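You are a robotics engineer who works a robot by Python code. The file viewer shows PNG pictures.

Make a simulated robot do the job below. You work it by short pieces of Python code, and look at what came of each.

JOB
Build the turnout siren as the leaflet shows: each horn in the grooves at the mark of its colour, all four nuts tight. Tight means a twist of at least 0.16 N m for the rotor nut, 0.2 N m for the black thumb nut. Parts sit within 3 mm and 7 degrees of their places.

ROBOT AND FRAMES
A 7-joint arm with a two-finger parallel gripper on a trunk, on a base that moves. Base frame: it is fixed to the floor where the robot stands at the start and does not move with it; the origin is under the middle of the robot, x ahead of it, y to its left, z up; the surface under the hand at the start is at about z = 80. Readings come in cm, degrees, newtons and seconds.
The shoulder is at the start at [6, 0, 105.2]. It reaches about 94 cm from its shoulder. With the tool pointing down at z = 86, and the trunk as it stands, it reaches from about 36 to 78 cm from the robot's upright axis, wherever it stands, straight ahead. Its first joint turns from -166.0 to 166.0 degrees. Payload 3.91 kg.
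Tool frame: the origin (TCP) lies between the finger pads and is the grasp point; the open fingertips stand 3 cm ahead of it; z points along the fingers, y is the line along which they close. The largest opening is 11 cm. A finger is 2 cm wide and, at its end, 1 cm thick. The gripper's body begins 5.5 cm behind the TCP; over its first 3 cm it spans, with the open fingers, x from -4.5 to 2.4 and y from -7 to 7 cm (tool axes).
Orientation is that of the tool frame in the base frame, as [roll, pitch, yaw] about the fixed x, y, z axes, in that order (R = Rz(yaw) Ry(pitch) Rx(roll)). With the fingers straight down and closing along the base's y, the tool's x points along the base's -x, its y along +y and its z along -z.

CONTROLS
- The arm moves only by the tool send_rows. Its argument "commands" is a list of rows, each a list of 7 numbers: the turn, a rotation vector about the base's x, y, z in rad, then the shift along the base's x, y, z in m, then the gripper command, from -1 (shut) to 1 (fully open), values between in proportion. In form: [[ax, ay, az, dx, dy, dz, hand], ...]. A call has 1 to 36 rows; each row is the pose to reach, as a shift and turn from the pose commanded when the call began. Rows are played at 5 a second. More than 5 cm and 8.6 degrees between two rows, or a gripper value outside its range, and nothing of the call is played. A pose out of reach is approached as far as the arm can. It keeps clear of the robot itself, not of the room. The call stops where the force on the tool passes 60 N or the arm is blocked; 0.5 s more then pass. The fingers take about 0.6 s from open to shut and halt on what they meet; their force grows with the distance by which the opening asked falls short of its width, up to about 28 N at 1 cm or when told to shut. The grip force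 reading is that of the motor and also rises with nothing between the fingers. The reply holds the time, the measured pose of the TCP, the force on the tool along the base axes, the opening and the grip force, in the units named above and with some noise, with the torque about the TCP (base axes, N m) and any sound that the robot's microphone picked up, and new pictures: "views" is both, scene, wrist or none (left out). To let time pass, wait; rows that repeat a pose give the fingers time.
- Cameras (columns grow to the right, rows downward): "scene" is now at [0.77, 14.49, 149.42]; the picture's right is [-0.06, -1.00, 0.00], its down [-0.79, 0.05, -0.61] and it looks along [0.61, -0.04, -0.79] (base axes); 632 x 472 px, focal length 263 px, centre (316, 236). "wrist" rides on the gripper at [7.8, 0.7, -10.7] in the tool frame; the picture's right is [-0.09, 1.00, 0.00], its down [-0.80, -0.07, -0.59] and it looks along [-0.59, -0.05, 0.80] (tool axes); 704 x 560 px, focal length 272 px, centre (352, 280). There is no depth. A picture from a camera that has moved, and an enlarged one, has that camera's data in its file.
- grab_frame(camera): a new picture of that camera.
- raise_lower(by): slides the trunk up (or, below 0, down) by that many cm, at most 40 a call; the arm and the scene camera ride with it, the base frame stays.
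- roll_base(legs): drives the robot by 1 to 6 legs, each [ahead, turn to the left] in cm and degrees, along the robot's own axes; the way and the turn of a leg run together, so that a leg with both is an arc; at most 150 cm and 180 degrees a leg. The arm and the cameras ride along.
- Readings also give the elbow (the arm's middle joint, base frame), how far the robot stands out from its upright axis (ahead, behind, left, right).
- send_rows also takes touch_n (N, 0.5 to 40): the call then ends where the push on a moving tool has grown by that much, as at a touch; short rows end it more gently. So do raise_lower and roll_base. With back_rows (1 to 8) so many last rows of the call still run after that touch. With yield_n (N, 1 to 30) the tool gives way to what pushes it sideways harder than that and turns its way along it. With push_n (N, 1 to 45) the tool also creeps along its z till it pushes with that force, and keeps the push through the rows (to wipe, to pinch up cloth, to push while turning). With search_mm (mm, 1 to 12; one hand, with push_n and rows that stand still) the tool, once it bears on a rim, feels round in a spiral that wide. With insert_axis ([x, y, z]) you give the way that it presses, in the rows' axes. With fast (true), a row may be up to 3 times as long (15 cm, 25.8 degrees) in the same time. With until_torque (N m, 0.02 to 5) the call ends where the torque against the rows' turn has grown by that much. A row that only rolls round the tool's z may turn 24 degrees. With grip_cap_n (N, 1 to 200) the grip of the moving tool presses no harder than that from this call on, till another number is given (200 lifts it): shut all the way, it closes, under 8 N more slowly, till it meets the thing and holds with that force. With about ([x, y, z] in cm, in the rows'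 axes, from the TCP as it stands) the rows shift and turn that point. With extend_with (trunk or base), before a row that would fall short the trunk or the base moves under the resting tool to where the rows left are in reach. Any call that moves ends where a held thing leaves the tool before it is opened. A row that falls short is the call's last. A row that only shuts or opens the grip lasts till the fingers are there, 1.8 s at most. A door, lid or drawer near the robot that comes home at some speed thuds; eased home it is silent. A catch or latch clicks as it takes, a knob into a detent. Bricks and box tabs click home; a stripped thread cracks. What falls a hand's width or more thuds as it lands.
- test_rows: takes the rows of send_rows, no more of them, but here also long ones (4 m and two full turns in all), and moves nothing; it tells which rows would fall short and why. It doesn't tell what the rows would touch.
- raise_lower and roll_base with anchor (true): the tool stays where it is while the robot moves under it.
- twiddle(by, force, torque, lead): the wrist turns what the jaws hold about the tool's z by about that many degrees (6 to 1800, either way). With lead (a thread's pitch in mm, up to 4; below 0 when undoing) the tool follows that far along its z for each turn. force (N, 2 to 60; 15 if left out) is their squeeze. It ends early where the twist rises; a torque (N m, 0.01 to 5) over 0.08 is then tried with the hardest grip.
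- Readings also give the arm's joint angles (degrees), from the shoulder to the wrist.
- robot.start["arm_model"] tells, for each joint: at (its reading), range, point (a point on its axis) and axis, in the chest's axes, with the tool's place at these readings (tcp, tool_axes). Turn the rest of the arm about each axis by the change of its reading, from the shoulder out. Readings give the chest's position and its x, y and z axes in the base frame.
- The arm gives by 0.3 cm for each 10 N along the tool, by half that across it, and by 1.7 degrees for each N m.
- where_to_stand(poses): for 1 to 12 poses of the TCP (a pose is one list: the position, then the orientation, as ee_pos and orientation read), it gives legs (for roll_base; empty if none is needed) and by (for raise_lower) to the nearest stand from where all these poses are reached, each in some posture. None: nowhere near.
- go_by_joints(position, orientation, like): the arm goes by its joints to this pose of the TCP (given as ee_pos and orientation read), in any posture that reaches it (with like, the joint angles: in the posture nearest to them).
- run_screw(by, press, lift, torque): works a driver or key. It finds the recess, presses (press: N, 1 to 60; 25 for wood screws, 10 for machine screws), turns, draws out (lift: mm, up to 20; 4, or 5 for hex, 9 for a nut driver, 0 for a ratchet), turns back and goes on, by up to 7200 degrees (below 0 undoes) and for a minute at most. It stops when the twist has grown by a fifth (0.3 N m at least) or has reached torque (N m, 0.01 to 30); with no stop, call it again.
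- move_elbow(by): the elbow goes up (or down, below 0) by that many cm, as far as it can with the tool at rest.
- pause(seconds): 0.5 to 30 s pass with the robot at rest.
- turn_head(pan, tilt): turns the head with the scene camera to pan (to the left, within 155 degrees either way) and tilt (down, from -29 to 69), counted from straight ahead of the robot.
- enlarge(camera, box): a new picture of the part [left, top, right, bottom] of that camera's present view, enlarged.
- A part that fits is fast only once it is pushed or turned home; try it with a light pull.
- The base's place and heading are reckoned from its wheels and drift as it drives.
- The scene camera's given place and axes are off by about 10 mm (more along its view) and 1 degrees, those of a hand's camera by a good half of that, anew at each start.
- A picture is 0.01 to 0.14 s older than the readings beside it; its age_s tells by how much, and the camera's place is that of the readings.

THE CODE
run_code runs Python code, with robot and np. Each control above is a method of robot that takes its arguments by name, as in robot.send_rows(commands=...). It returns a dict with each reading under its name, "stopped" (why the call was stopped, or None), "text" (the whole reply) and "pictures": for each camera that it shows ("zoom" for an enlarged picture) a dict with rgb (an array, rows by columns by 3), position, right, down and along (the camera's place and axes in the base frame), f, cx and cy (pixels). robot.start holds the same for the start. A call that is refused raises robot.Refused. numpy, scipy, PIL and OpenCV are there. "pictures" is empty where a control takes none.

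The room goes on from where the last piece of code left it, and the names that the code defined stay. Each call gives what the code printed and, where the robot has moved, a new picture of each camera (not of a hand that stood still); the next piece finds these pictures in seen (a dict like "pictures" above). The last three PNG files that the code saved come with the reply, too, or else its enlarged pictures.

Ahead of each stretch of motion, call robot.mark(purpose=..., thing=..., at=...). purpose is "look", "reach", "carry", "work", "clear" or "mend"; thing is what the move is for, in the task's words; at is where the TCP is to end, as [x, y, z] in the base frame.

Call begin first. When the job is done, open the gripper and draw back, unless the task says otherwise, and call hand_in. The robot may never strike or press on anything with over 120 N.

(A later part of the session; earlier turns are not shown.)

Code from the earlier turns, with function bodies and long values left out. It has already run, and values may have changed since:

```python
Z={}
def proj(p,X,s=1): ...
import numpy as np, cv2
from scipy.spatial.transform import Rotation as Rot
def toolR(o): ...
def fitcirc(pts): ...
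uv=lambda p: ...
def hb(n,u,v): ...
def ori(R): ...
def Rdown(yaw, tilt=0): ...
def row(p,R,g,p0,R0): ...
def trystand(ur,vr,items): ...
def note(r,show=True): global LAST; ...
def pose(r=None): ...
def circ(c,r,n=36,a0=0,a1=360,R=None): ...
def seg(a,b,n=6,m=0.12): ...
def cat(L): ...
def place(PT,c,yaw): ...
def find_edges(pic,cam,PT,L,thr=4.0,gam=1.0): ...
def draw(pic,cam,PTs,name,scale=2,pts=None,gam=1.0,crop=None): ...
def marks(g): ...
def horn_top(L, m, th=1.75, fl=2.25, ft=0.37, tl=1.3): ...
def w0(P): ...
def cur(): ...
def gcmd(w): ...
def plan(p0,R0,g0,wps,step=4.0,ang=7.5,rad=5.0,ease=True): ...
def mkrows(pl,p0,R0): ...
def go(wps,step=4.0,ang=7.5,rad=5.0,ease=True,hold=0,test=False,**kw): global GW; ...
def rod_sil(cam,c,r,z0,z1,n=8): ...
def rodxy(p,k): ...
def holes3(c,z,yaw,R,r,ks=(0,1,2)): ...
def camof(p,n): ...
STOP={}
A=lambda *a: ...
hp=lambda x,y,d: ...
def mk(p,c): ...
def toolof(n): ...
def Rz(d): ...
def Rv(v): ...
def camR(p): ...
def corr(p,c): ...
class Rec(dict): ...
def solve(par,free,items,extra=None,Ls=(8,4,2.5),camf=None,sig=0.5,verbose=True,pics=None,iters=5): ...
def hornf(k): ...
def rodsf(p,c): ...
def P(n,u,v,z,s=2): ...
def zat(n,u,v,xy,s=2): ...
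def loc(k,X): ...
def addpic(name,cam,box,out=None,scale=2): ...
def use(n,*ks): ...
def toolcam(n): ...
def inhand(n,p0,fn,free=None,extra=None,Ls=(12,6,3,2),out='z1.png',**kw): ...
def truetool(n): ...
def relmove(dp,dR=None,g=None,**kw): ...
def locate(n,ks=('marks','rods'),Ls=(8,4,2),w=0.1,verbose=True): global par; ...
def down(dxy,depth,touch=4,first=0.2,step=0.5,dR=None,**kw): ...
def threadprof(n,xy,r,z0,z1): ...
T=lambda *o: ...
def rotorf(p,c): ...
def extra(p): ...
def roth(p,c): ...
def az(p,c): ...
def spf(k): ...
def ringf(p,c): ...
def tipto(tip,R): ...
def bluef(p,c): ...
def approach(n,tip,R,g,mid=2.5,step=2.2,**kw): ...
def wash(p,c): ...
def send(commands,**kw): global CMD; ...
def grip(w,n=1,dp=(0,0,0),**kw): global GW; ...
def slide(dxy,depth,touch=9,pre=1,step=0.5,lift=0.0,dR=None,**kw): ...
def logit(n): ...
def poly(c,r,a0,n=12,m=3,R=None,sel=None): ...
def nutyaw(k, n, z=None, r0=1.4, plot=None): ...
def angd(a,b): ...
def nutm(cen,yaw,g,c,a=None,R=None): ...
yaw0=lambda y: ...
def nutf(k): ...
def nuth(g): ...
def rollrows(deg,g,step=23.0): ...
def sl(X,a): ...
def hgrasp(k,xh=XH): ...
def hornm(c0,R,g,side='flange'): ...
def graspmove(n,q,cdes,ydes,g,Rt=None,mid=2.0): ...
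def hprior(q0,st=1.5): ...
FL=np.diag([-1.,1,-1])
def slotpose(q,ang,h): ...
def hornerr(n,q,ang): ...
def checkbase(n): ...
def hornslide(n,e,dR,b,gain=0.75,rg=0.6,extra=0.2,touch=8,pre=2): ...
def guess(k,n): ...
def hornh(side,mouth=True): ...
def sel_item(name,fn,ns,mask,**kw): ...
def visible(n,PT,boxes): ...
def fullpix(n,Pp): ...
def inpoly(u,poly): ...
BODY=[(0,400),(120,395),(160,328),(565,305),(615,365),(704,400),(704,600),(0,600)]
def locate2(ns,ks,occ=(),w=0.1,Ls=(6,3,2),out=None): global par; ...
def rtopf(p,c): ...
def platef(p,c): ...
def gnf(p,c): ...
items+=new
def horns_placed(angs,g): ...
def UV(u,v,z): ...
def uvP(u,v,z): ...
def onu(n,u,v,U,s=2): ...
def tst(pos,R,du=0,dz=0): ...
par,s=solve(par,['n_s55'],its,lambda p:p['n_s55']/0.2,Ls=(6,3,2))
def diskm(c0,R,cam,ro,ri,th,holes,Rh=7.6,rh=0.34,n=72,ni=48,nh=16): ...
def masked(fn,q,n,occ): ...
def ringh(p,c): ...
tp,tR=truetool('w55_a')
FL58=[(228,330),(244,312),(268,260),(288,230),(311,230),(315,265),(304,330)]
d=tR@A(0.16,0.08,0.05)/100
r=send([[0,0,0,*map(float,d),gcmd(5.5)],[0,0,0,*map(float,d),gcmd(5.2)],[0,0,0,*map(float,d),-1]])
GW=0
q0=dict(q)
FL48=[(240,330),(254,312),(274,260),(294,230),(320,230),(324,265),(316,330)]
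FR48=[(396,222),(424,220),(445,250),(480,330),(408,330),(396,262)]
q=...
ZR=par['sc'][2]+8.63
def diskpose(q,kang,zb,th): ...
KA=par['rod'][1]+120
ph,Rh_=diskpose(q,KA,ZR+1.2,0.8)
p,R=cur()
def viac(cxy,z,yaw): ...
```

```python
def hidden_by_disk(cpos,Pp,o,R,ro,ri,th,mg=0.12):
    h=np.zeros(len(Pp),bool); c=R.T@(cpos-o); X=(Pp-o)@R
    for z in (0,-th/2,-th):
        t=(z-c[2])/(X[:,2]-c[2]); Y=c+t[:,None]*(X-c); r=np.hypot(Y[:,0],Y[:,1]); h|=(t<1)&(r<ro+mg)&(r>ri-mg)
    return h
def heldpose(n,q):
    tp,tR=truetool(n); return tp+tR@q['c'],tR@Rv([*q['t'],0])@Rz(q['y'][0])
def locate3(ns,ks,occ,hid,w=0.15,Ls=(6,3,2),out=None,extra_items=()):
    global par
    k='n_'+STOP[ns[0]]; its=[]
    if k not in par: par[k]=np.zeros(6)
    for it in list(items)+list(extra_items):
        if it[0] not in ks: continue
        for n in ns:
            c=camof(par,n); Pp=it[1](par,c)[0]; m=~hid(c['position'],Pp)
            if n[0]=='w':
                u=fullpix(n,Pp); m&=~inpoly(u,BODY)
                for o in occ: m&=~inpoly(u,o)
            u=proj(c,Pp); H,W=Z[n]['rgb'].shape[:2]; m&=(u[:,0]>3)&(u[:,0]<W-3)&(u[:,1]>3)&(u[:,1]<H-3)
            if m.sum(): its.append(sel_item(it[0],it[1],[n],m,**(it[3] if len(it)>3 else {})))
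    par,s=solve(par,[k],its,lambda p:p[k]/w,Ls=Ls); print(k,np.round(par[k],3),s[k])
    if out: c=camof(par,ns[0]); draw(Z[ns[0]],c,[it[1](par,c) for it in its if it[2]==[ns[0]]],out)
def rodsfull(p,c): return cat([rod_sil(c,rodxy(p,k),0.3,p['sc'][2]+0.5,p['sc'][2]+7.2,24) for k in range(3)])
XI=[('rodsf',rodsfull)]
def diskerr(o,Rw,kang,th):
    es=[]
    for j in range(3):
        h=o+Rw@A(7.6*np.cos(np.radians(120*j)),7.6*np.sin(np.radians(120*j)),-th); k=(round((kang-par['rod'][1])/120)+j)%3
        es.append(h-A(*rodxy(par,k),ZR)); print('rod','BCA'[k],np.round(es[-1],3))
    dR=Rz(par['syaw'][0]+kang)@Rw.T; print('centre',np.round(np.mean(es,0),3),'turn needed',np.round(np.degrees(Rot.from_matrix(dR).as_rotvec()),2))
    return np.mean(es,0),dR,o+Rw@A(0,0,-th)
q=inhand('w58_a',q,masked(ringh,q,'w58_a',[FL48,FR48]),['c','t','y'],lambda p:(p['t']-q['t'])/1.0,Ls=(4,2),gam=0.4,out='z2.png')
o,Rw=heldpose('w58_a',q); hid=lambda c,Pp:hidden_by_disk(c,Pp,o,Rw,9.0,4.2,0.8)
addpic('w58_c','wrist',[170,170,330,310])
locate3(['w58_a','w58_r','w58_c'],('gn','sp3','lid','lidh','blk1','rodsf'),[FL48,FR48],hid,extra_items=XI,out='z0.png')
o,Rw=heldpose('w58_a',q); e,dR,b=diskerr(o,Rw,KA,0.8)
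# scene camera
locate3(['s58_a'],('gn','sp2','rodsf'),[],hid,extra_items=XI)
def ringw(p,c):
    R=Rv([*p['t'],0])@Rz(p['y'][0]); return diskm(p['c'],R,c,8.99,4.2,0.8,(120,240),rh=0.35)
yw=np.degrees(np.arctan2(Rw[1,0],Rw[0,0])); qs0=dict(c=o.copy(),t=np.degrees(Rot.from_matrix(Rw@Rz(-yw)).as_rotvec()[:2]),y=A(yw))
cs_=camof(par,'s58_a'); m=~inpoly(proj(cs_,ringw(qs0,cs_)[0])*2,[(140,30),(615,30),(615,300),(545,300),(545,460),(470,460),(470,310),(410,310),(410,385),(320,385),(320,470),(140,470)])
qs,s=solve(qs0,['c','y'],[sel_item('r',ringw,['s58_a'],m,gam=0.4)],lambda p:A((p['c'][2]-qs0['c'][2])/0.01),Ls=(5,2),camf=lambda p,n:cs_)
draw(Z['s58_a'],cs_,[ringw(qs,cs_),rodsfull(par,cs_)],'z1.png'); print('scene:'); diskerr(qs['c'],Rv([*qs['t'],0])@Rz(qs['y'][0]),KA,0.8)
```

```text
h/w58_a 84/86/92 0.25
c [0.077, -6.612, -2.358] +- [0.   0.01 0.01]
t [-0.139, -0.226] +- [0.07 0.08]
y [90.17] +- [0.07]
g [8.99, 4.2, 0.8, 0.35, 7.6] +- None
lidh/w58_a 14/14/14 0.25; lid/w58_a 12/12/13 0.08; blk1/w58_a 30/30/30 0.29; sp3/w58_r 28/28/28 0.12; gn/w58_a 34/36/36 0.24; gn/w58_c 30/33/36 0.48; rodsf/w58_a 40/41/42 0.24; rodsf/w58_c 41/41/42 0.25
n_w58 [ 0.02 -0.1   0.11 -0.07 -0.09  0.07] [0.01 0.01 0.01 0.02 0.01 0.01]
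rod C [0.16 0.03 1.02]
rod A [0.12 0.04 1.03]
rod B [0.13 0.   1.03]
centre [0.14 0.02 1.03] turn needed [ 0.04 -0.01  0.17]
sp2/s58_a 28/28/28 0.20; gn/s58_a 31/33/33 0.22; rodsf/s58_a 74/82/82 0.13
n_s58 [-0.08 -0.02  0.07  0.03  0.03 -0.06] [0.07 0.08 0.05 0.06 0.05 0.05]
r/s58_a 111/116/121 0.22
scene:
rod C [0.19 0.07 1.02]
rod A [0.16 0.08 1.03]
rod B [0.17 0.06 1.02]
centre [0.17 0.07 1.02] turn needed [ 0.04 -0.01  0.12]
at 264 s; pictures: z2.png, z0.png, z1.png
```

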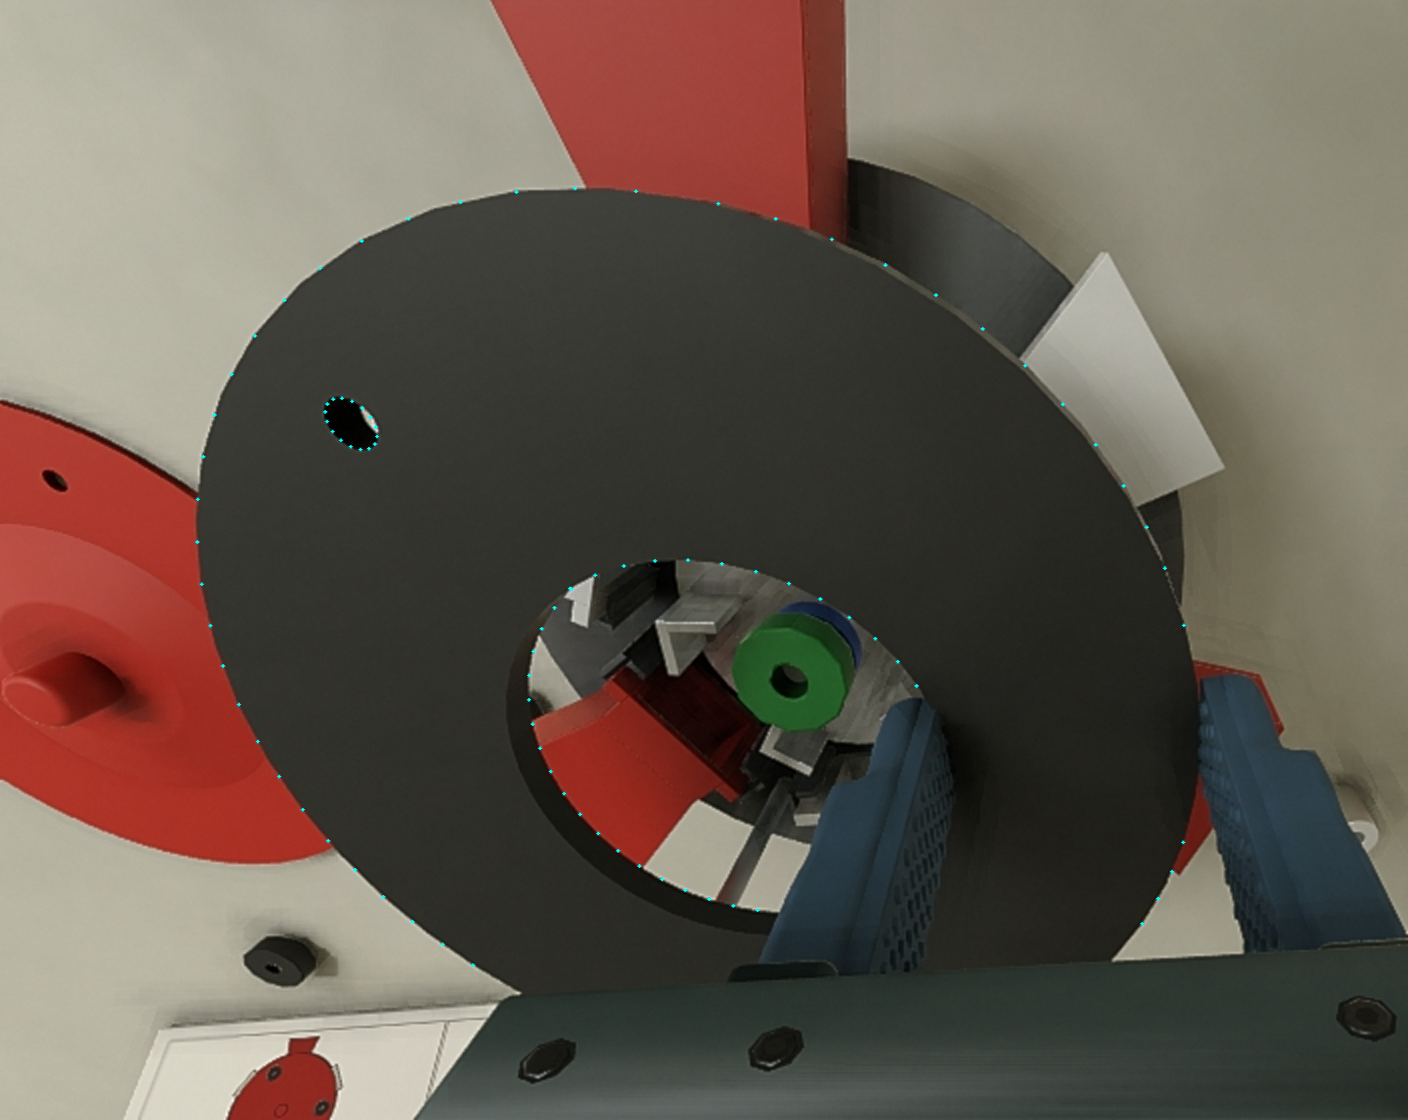

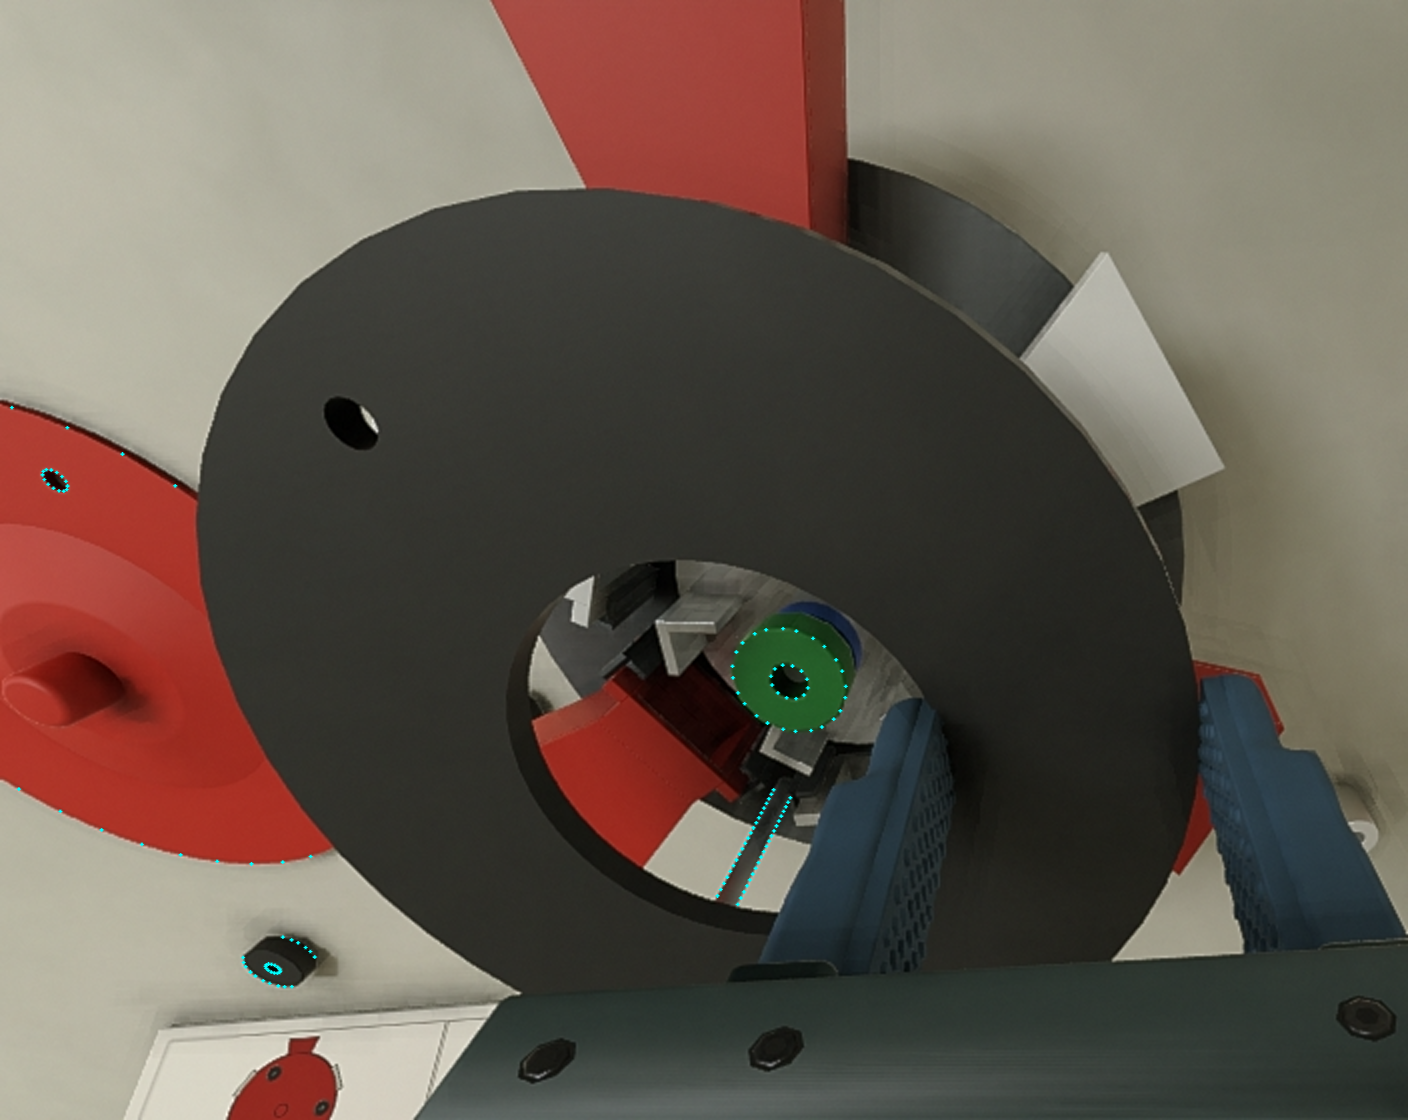

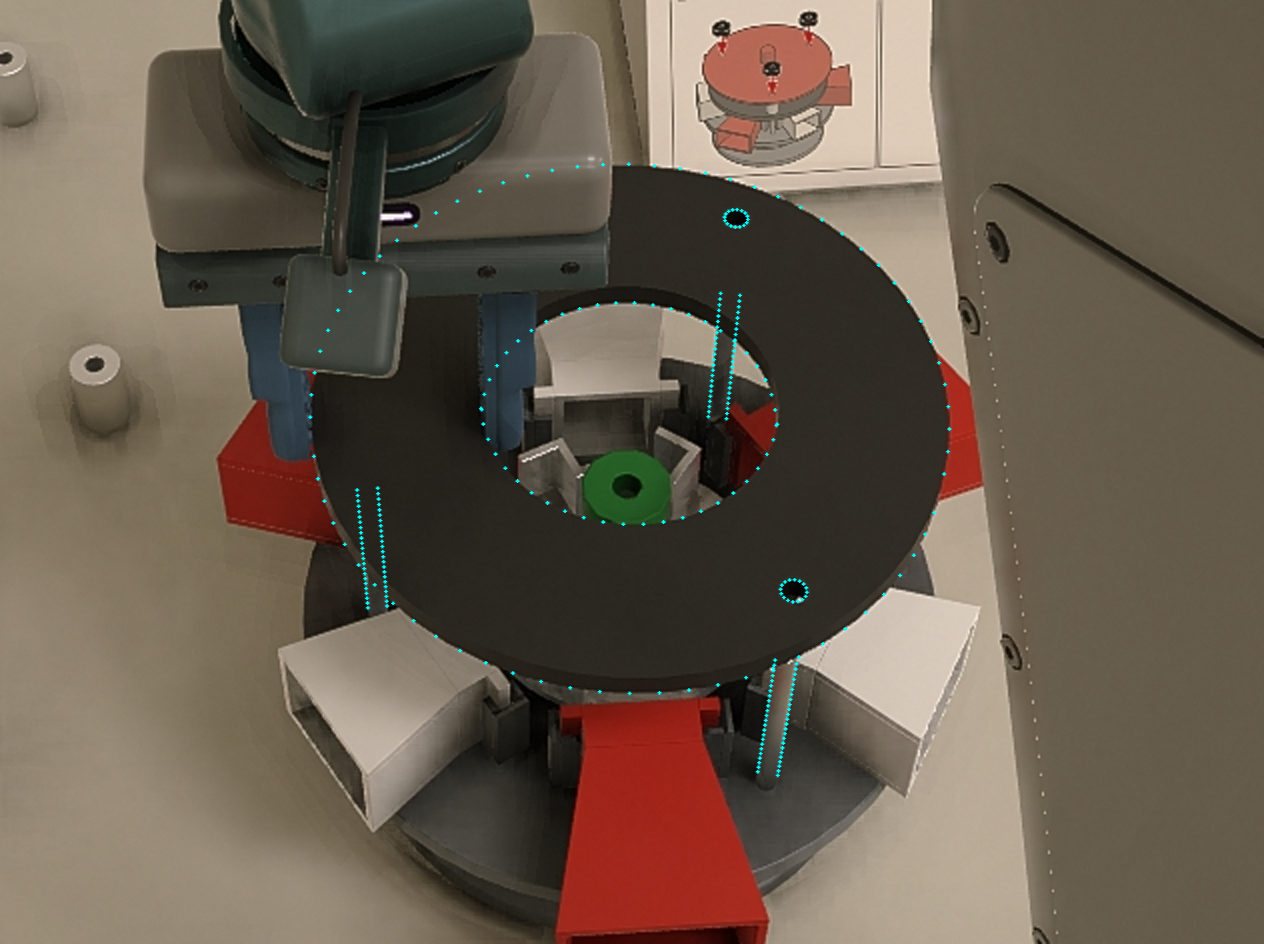

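```python
e=A(0.15,0.045,1.03); dR=Rot.from_rotvec(np.radians([0.02,0,0.13])).as_matrix()
robot.mark(purpose='carry',thing='black ring',at=[50.65,34.95,93.0])
r=hornslide('w58_a',A(e[0],e[1],6.06),dR,b,gain=0.82,rg=0.9,extra=0.25,touch=6,pre=1)
addpic('w59_a','wrist',[0,0,470,374],out='z0.png'); addpic('w59_r','wrist',[300,0,704,322]); addpic('s59_a','scene',[265,200,385,300],out='z2.png')
```

```text
shift [-0.14 -0.04  0.  ] turn [0.02 0.   0.12]
t 267.7 stopped: stopped in row 15: the force on the tool changed by as much as was asked; the commanded pose now lies on the row's line, as far along as the tool got pos [50.54, 34.87, 93.08] ori [179.9, -0.3, -169.9] F [0.9, -0.4, -1.3] T [0.11, 0.04, 0.06] open 4.73 ff 28.0
   > joints allow a turn about the tool's z of: [210.0, -250.0]
   > stopped in row 15: the force on the tool changed by as much as was asked; the commanded pose now lies on the row's line, as far along as the tool got
   at [50.43 34.91 92.98] moved [-0.36 -0.08 -6.2 ]
at 268 s; pictures: scene, wrist, z0.png, z2.png
```

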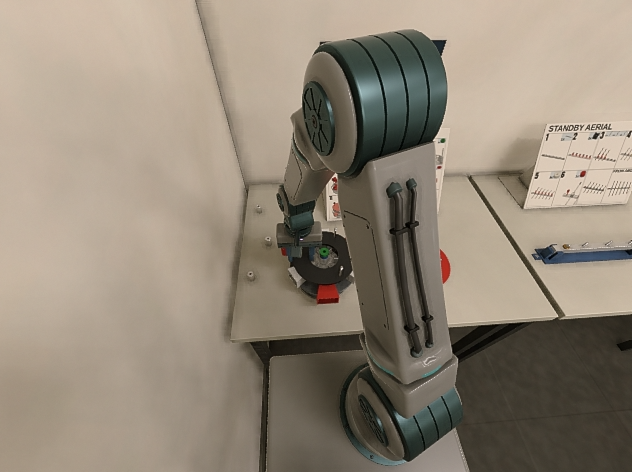

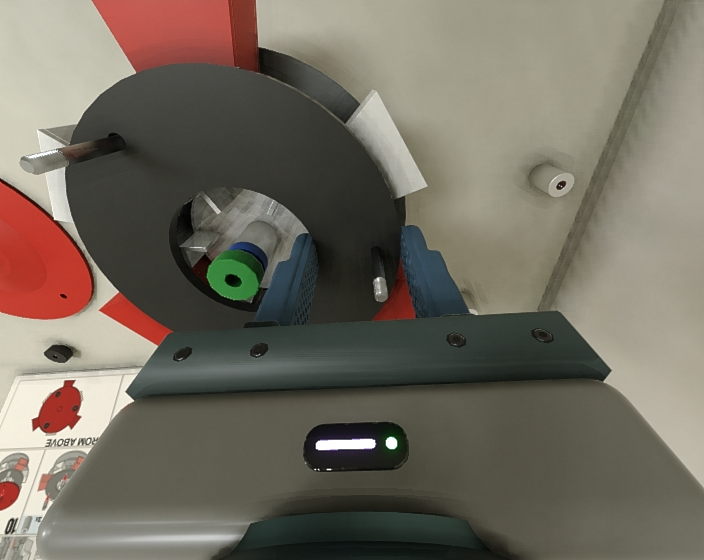

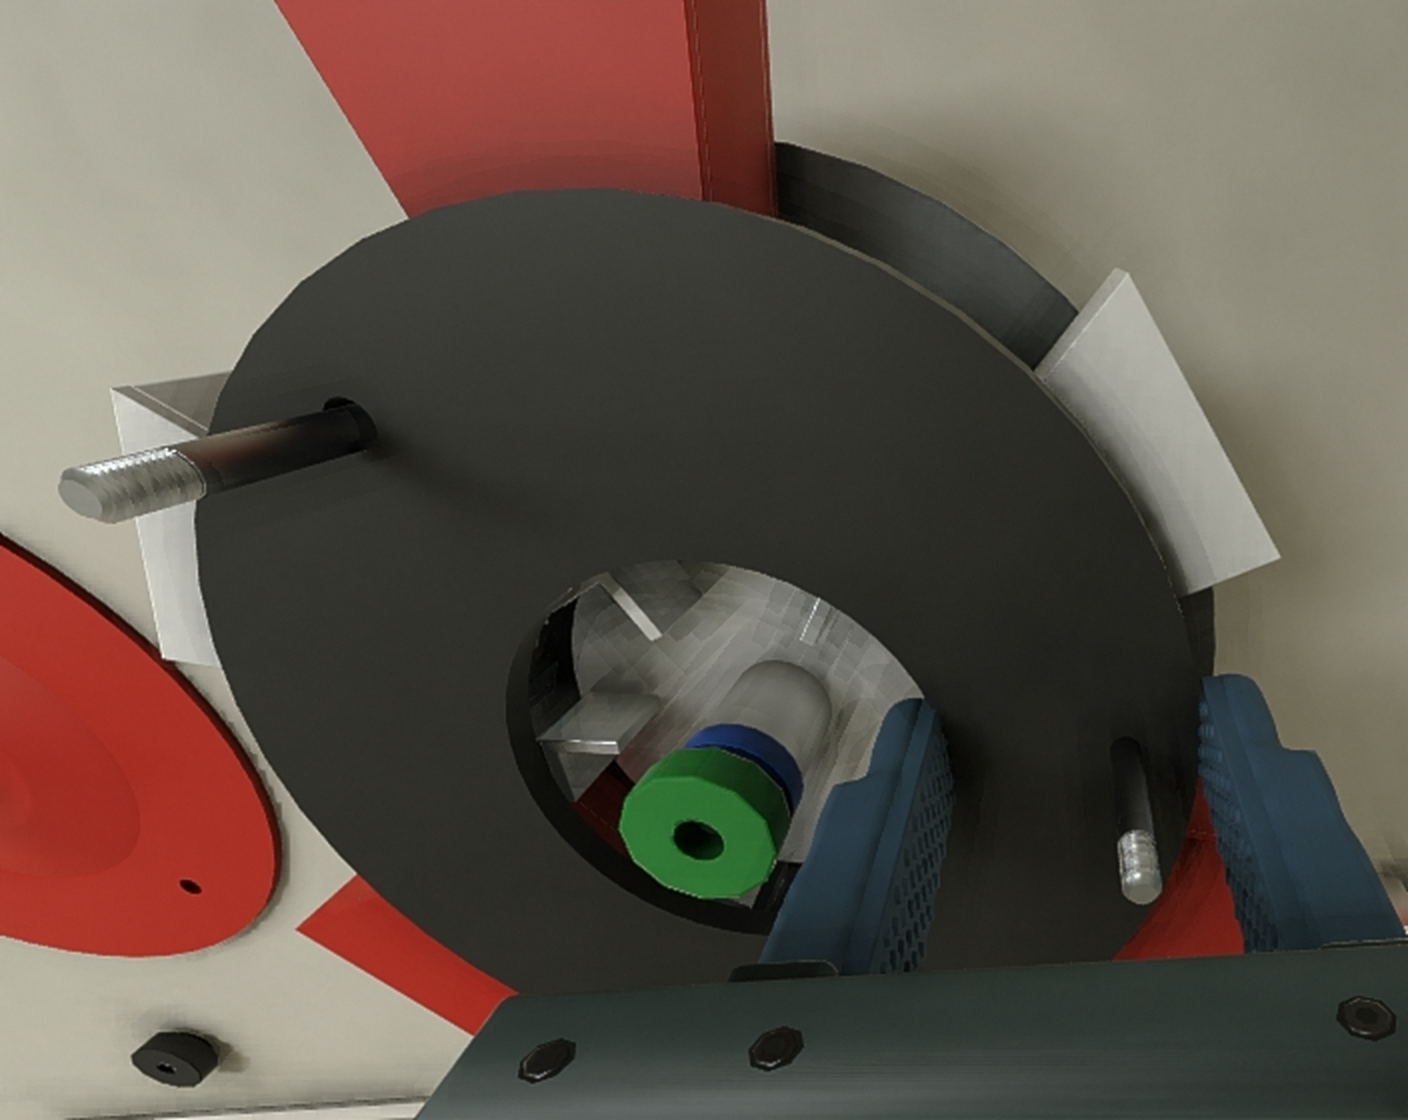

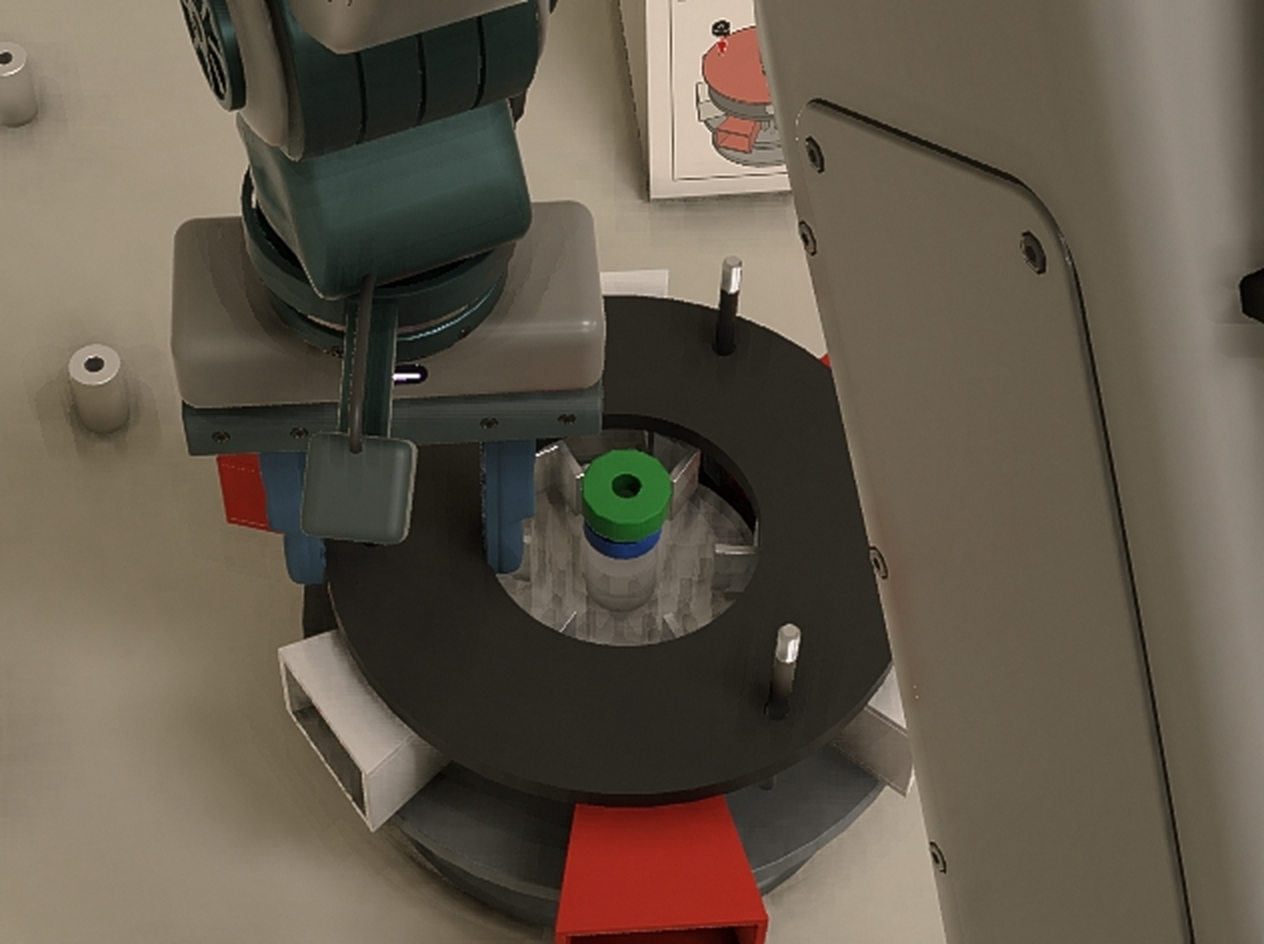

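```python
q=inhand('w59_a',q,masked(ringh,q,'w59_a',[FL48,FR48]),['c','t'],lambda p:(p['t']-q['t'])/1.0,Ls=(4,2),gam=0.4,out='z2.png')
o,Rw=heldpose('w59_a',q); hid=lambda c,Pp:hidden_by_disk(c,Pp,o,Rw,9.0,4.2,0.8)
locate3(['w59_a','w59_r'],('gn','sp3','lidh','blk1','rtop'),[FL48,FR48],hid,extra_items=XI)
o,Rw=heldpose('w59_a',q); diskerr(o,Rw,KA,0.8); print('ring top',o)
assert abs(o[2]-90.61)<0.12
p,R=cur()
robot.mark(purpose='clear',thing='black ring',at=[float(p[0]),float(p[1]),float(p[2]+7)])
grip(5.4)
Rs_=Rdown(100,4); fin=tipto(A(*par['sp3'][:2],81.2),Rs_)
robot.mark(purpose='reach',thing='spacer',at=[float(x) for x in fin])
go([(p+A(0,0,7.5),R,5.4,1.2),(A(49.3,43,99),Rdown(60,2.5),4.0,4),(fin+A(0,-0.4,8),Rs_,3.2,3.0),(fin+A(0,0,3.2),Rs_,3.2)],step=3.4,ang=7.5)
addpic('w60_h','wrist',[250,130,460,297],out='z0.png'); addpic('w60_m','wrist',[0,0,704,340]); addpic('s60_a','scene',[225,150,385,310],out='z1.png')
```

```text
h/w59_a 77/83/92 0.22
c [0.076, -6.598, -2.351] +- [0.   0.01 0.01]
t [-0.351, -0.171] +- [0.07 0.07]
y [90.17] +- None
g [8.99, 4.2, 0.8, 0.35, 7.6] +- None
lidh/w59_a 14/14/14 0.45; blk1/w59_a 24/29/30 0.24; sp3/w59_r 28/28/28 0.10; rtop/w59_a 13/15/20 0.18; rtop/w59_r 5/7/10 0.50; gn/w59_a 30/34/36 0.41
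n_w59 [ 0.05  0.12  0.09 -0.02 -0.07  0.06] [0.01 0.01 0.   0.03 0.02 0.01]
rod C [-0.05  0.   -5.05]
rod A [-0.06  0.01 -5.  ]
rod B [-0.06 -0.   -5.01]
centre [-0.06  0.   -5.02] turn needed [0.26 0.02 0.05]
ring top [51.81 28.48 90.62]
t 268.3 stopped: None pos [50.41, 34.77, 93.0] ori [180.0, -0.2, -169.9] F [-0.6, -0.5, 0.2] T [0.01, -0.02, 0.05] open 5.43 ff 0.0
   > mean force: [0.15, 0.08, -0.8]
   > joints allow a turn about the tool's z of: [210.0, -250.0]
t 272.4 stopped: None pos [47.81, 49.93, 87.18] ori [-180.0, 3.9, -79.8] F [0.5, 0.3, 0.4] T [0.03, 0.0, 0.0] open 3.23 ff 0.1
   > joints allow a turn about the tool's z of: [280.0, -170.0]
   at [47.87 50.07 87.22] err [-0.01 -0.01 -0.17] rot err [0.12 0.1  0.45] j [-23.8, 39.7, 16.8, 112.7, -16.4, 27.4, -38.9] rows 18
at 272 s; pictures: scene, wrist, z2.png, z0.png, z1.png
```

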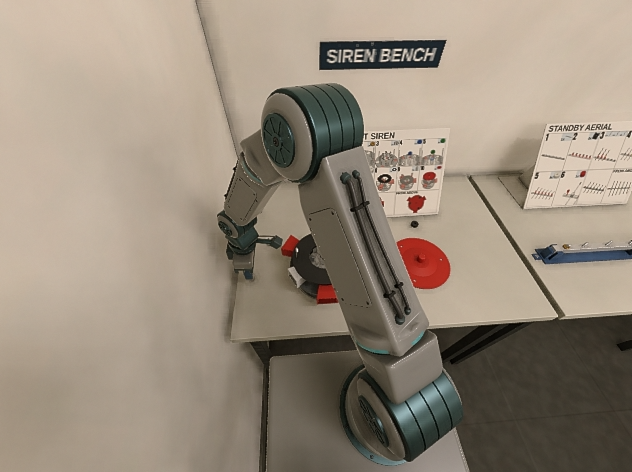

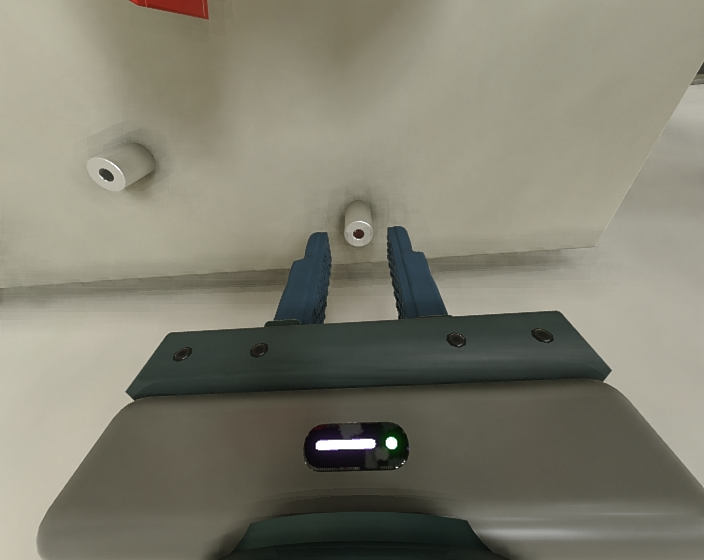

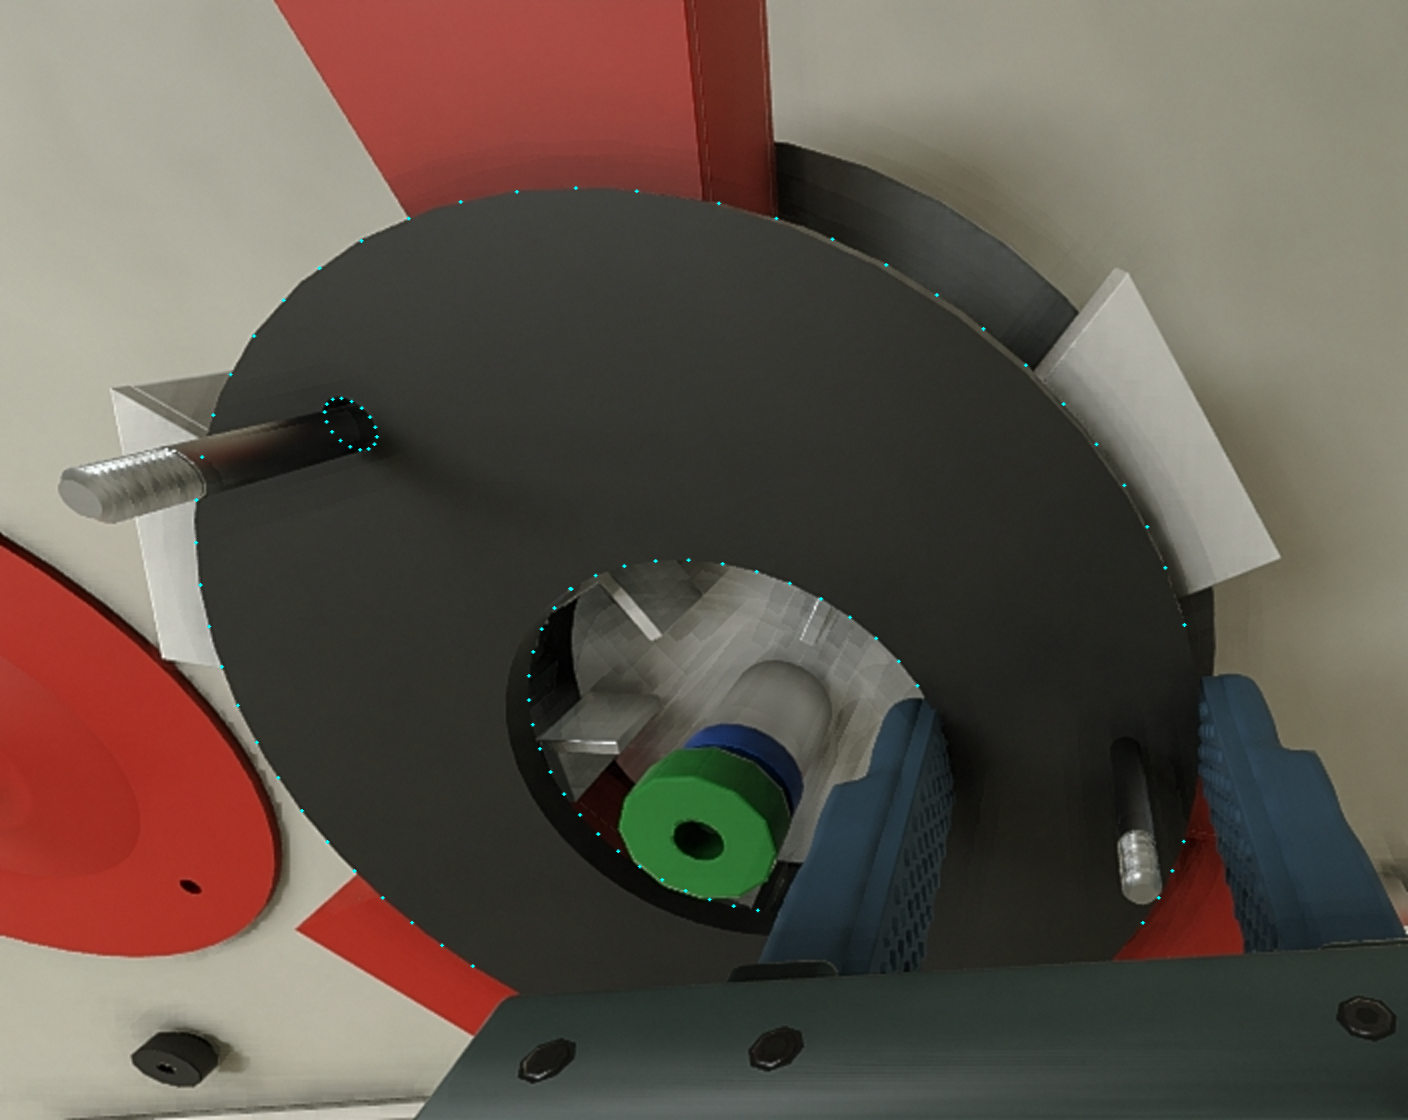

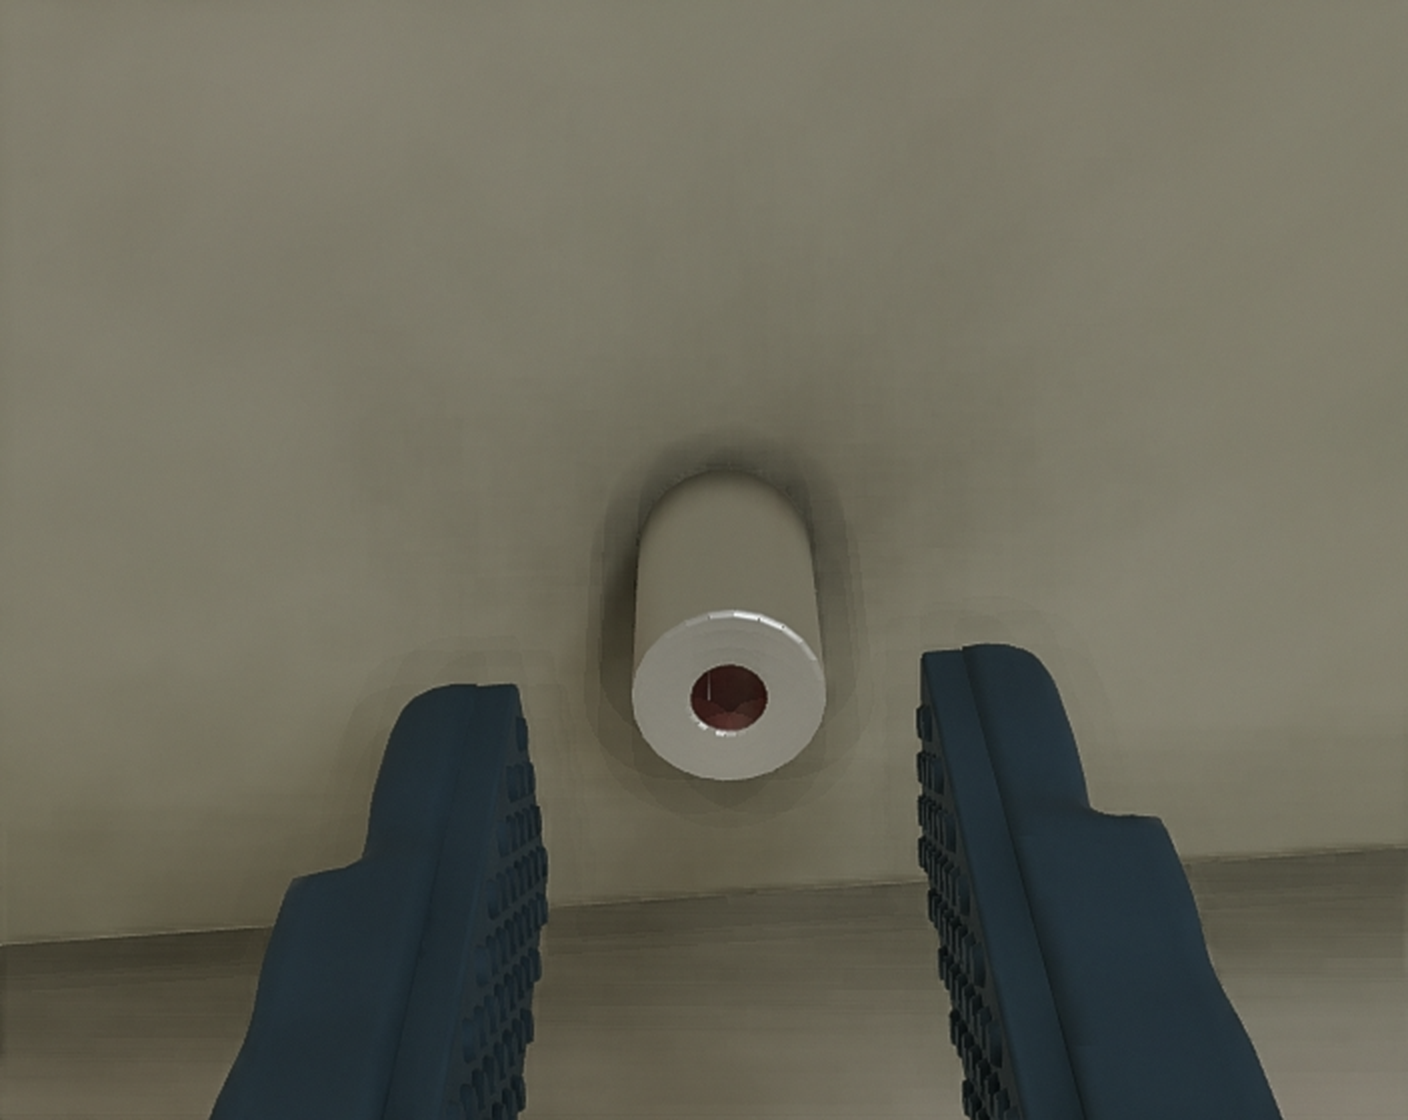

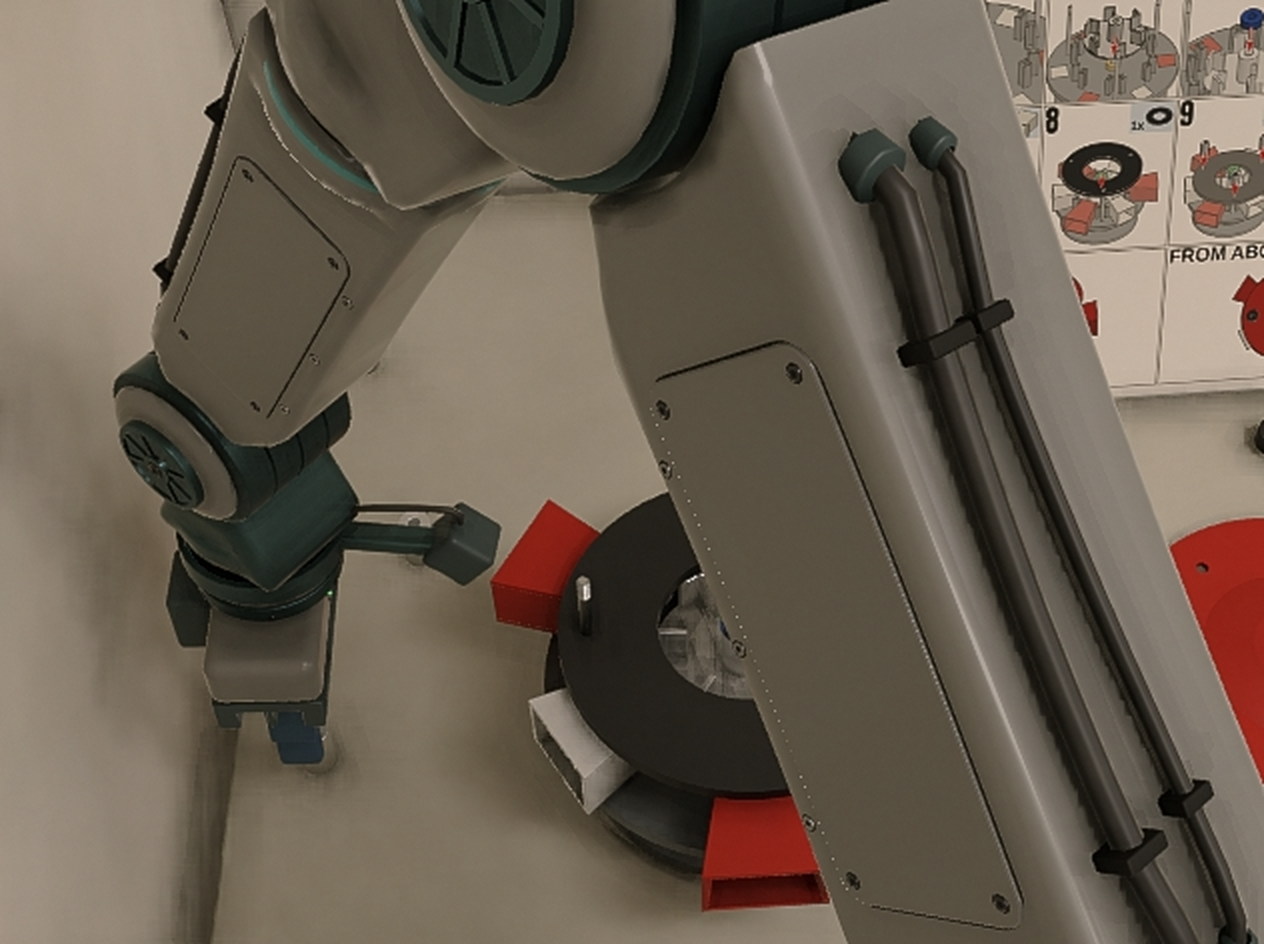

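```python
print([it for it in items if it[0]=='sp3'][0][1], {k:par[k] for k in par if k.startswith('sp')})
def cylh(sides=True,bottom=True,arcs=None):
    def f(p,c):
        R=Rv([*p['t'],0]); ro,ri,H=p['g']; o=R.T@(c['position']-p['c']); a=np.degrees(np.arctan2(o[1],o[0])); cam=dict(position=o)
        L=[circ((0,0,0),ri,16)]
        if arcs is None: L.append(circ((0,0,0),ro,20,a+100,a+260))
        else: L+= [circ((0,0,0),ro,10,a+x0,a+x1) for x0,x1 in arcs]
        if sides: L.append(rod_sil(cam,(0,0),ro,-H+0.1,(-0.1 if sides is True else sides),10))
        if bottom: L.append(circ((0,0,-H),ro,16,a-75,a+75))
        Pp,Tt=cat(L); return Pp@R.T+p['c'],Tt@R.T
    return f
def guessc(k,n,g):
    tp,tR=truetool(n); z=tR.T@A(0,0,1)
    return dict(c=tR.T@(par[k][:3]-tp),t=np.degrees(A(-z[1],z[0])),g=np.array(g,float))
locate(['w60_m','w60_h'],('sp2','sp3'),Ls=(10,5,2),w=0.15)
q0=guessc('sp3','w60_h',(0.9,0.33,3.0)); print(q0)
q=inhand('w60_h',q0,cylh(),['c','t','g'],lambda p:np.r_[(p['t']-q0['t'])/0.2,(p['c'][2]-q0['c'][2])/0.02],Ls=(5,2))
```

```text
<function spf.<locals>.<lambda> at 0x7fe0a7cef240> {'spz': array([82.98]), 'spr': array([0.34, 0.9 ]), 'sp1': array([76.14, 54.77]), 'sp2': array([61.69, 47.94]), 'sp3': array([47.84, 50.29])}
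sp2/w60_m 28/28/28 0.13; sp3/w60_m 28/28/28 0.14; sp3/w60_h 28/28/28 0.21
n_w60 [-0.04 -0.02  0.03  0.04 -0.05  0.05]
Traceback (most recent call last):
  File "code107", line 16, in <module>
    q0=guessc('sp3','w60_h',(0.9,0.33,3.0)); print(q0)
  File "code107", line 14, in guessc
    return dict(c=tR.T@(par[k][:3]-tp),t=np.degrees(A(-z[1],z[0])),g=np.array(g,float))
                        ~~~~~~~~~~^~~
ValueError: operands could not be broadcast together with shapes (2,) (3,)
at 272 s; pictures: none, as the robot has not moved
```

```python
def guessc(X,n,g):
    tp,tR=truetool(n); z=tR.T@A(0,0,1)
    return dict(c=tR.T@(np.array(X,float)-tp),t=np.degrees(A(-z[1],z[0])),g=np.array(g,float))
q0=guessc((*par['sp3'],82.98),'w60_h',(0.9,0.34,3.0)); print(q0)
q=inhand('w60_h',q0,cylh(),['c','t','g'],lambda p:np.r_[(p['t']-q0['t'])/0.2,(p['c'][2]-q0['c'][2])/0.02],Ls=(5,2))
```

```text
{'c': array([-0.08,  0.03, -4.2 ]), 't': array([-0.08,  4.1 ]), 'g': array([0.9 , 0.34, 3.  ])}
h/w60_h 62/65/72 0.07
c [-0.077, 0.034, -4.202] +- [0.01 0.   0.02]
t [-0.093, 4.079] +- [0.09 0.18]
g [0.897, 0.352, 3.004] +- [0.   0.   0.02]
at 272 s; pictures: z1.png
```

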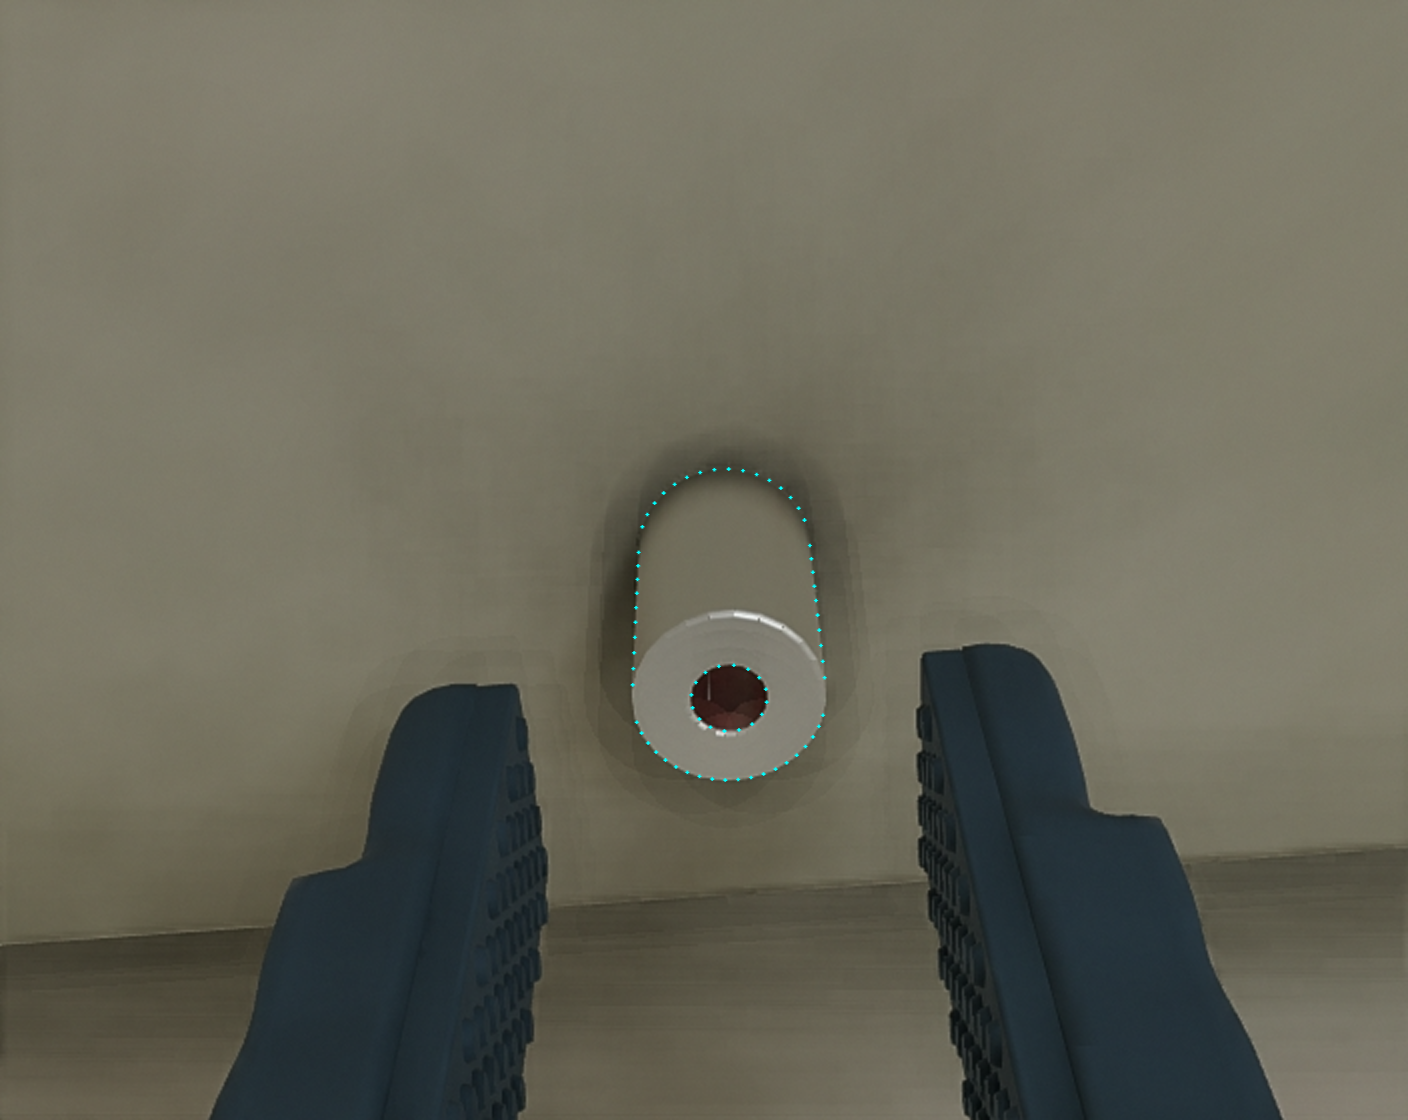

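```python
GS=A(0.897,0.352,3.0)
def pickcyl(n,q,n2,n3,cdes,gopen,thing,fn=cylh(),fn3=None,box=[250,130,460,297],out='z1.png'):
    global GW
    tp,tR=truetool(n); p,R=cur(); cdes=np.array(cdes,float); d=tR@(q['c']-cdes)
    robot.mark(purpose='reach',thing=thing,at=[float(x) for x in p+d])
    go([(p+[d[0],d[1],d[2]+1.6],R,GW),(p+d,R,gopen)],step=1.8,rad=0.8)
    addpic(n2,'wrist',box); q0=dict(q); q0['c']=cdes.copy()
    q=inhand(n2,q0,fn,['c'],lambda p:A((p['c'][2]-cdes[2])/0.3),Ls=(30,14,6,2),out='z0.png')
    return q
q['g']=GS
q=pickcyl('w60_h',q,'w61_h',None,(0.07,0,-1.05),2.9,'spacer')
```

```text
t 273.4 stopped: None pos [47.64, 49.94, 84.16] ori [-180.0, 3.9, -79.8] F [0.7, -0.8, 0.2] T [0.0, -0.03, 0.0] open 2.95 ff 0.1
   > joints allow a turn about the tool's z of: [280.0, -170.0]
   at [47.65 50.16 84.16] err [-0.17  0.02  0.09] rot err [-0.1   0.1  -0.07] j [-25.3, 43.4, 15.1, 112.4, -17.6, 23.9, -37.8] rows 4
h/w61_h 61/64/72 0.10
c [0.055, -0.093, -1.146] +- [0.01 0.   0.02]
t [-0.093, 4.079] +- None
g [0.897, 0.352, 3.0] +- None
at 273 s; pictures: scene, wrist, z0.png
```

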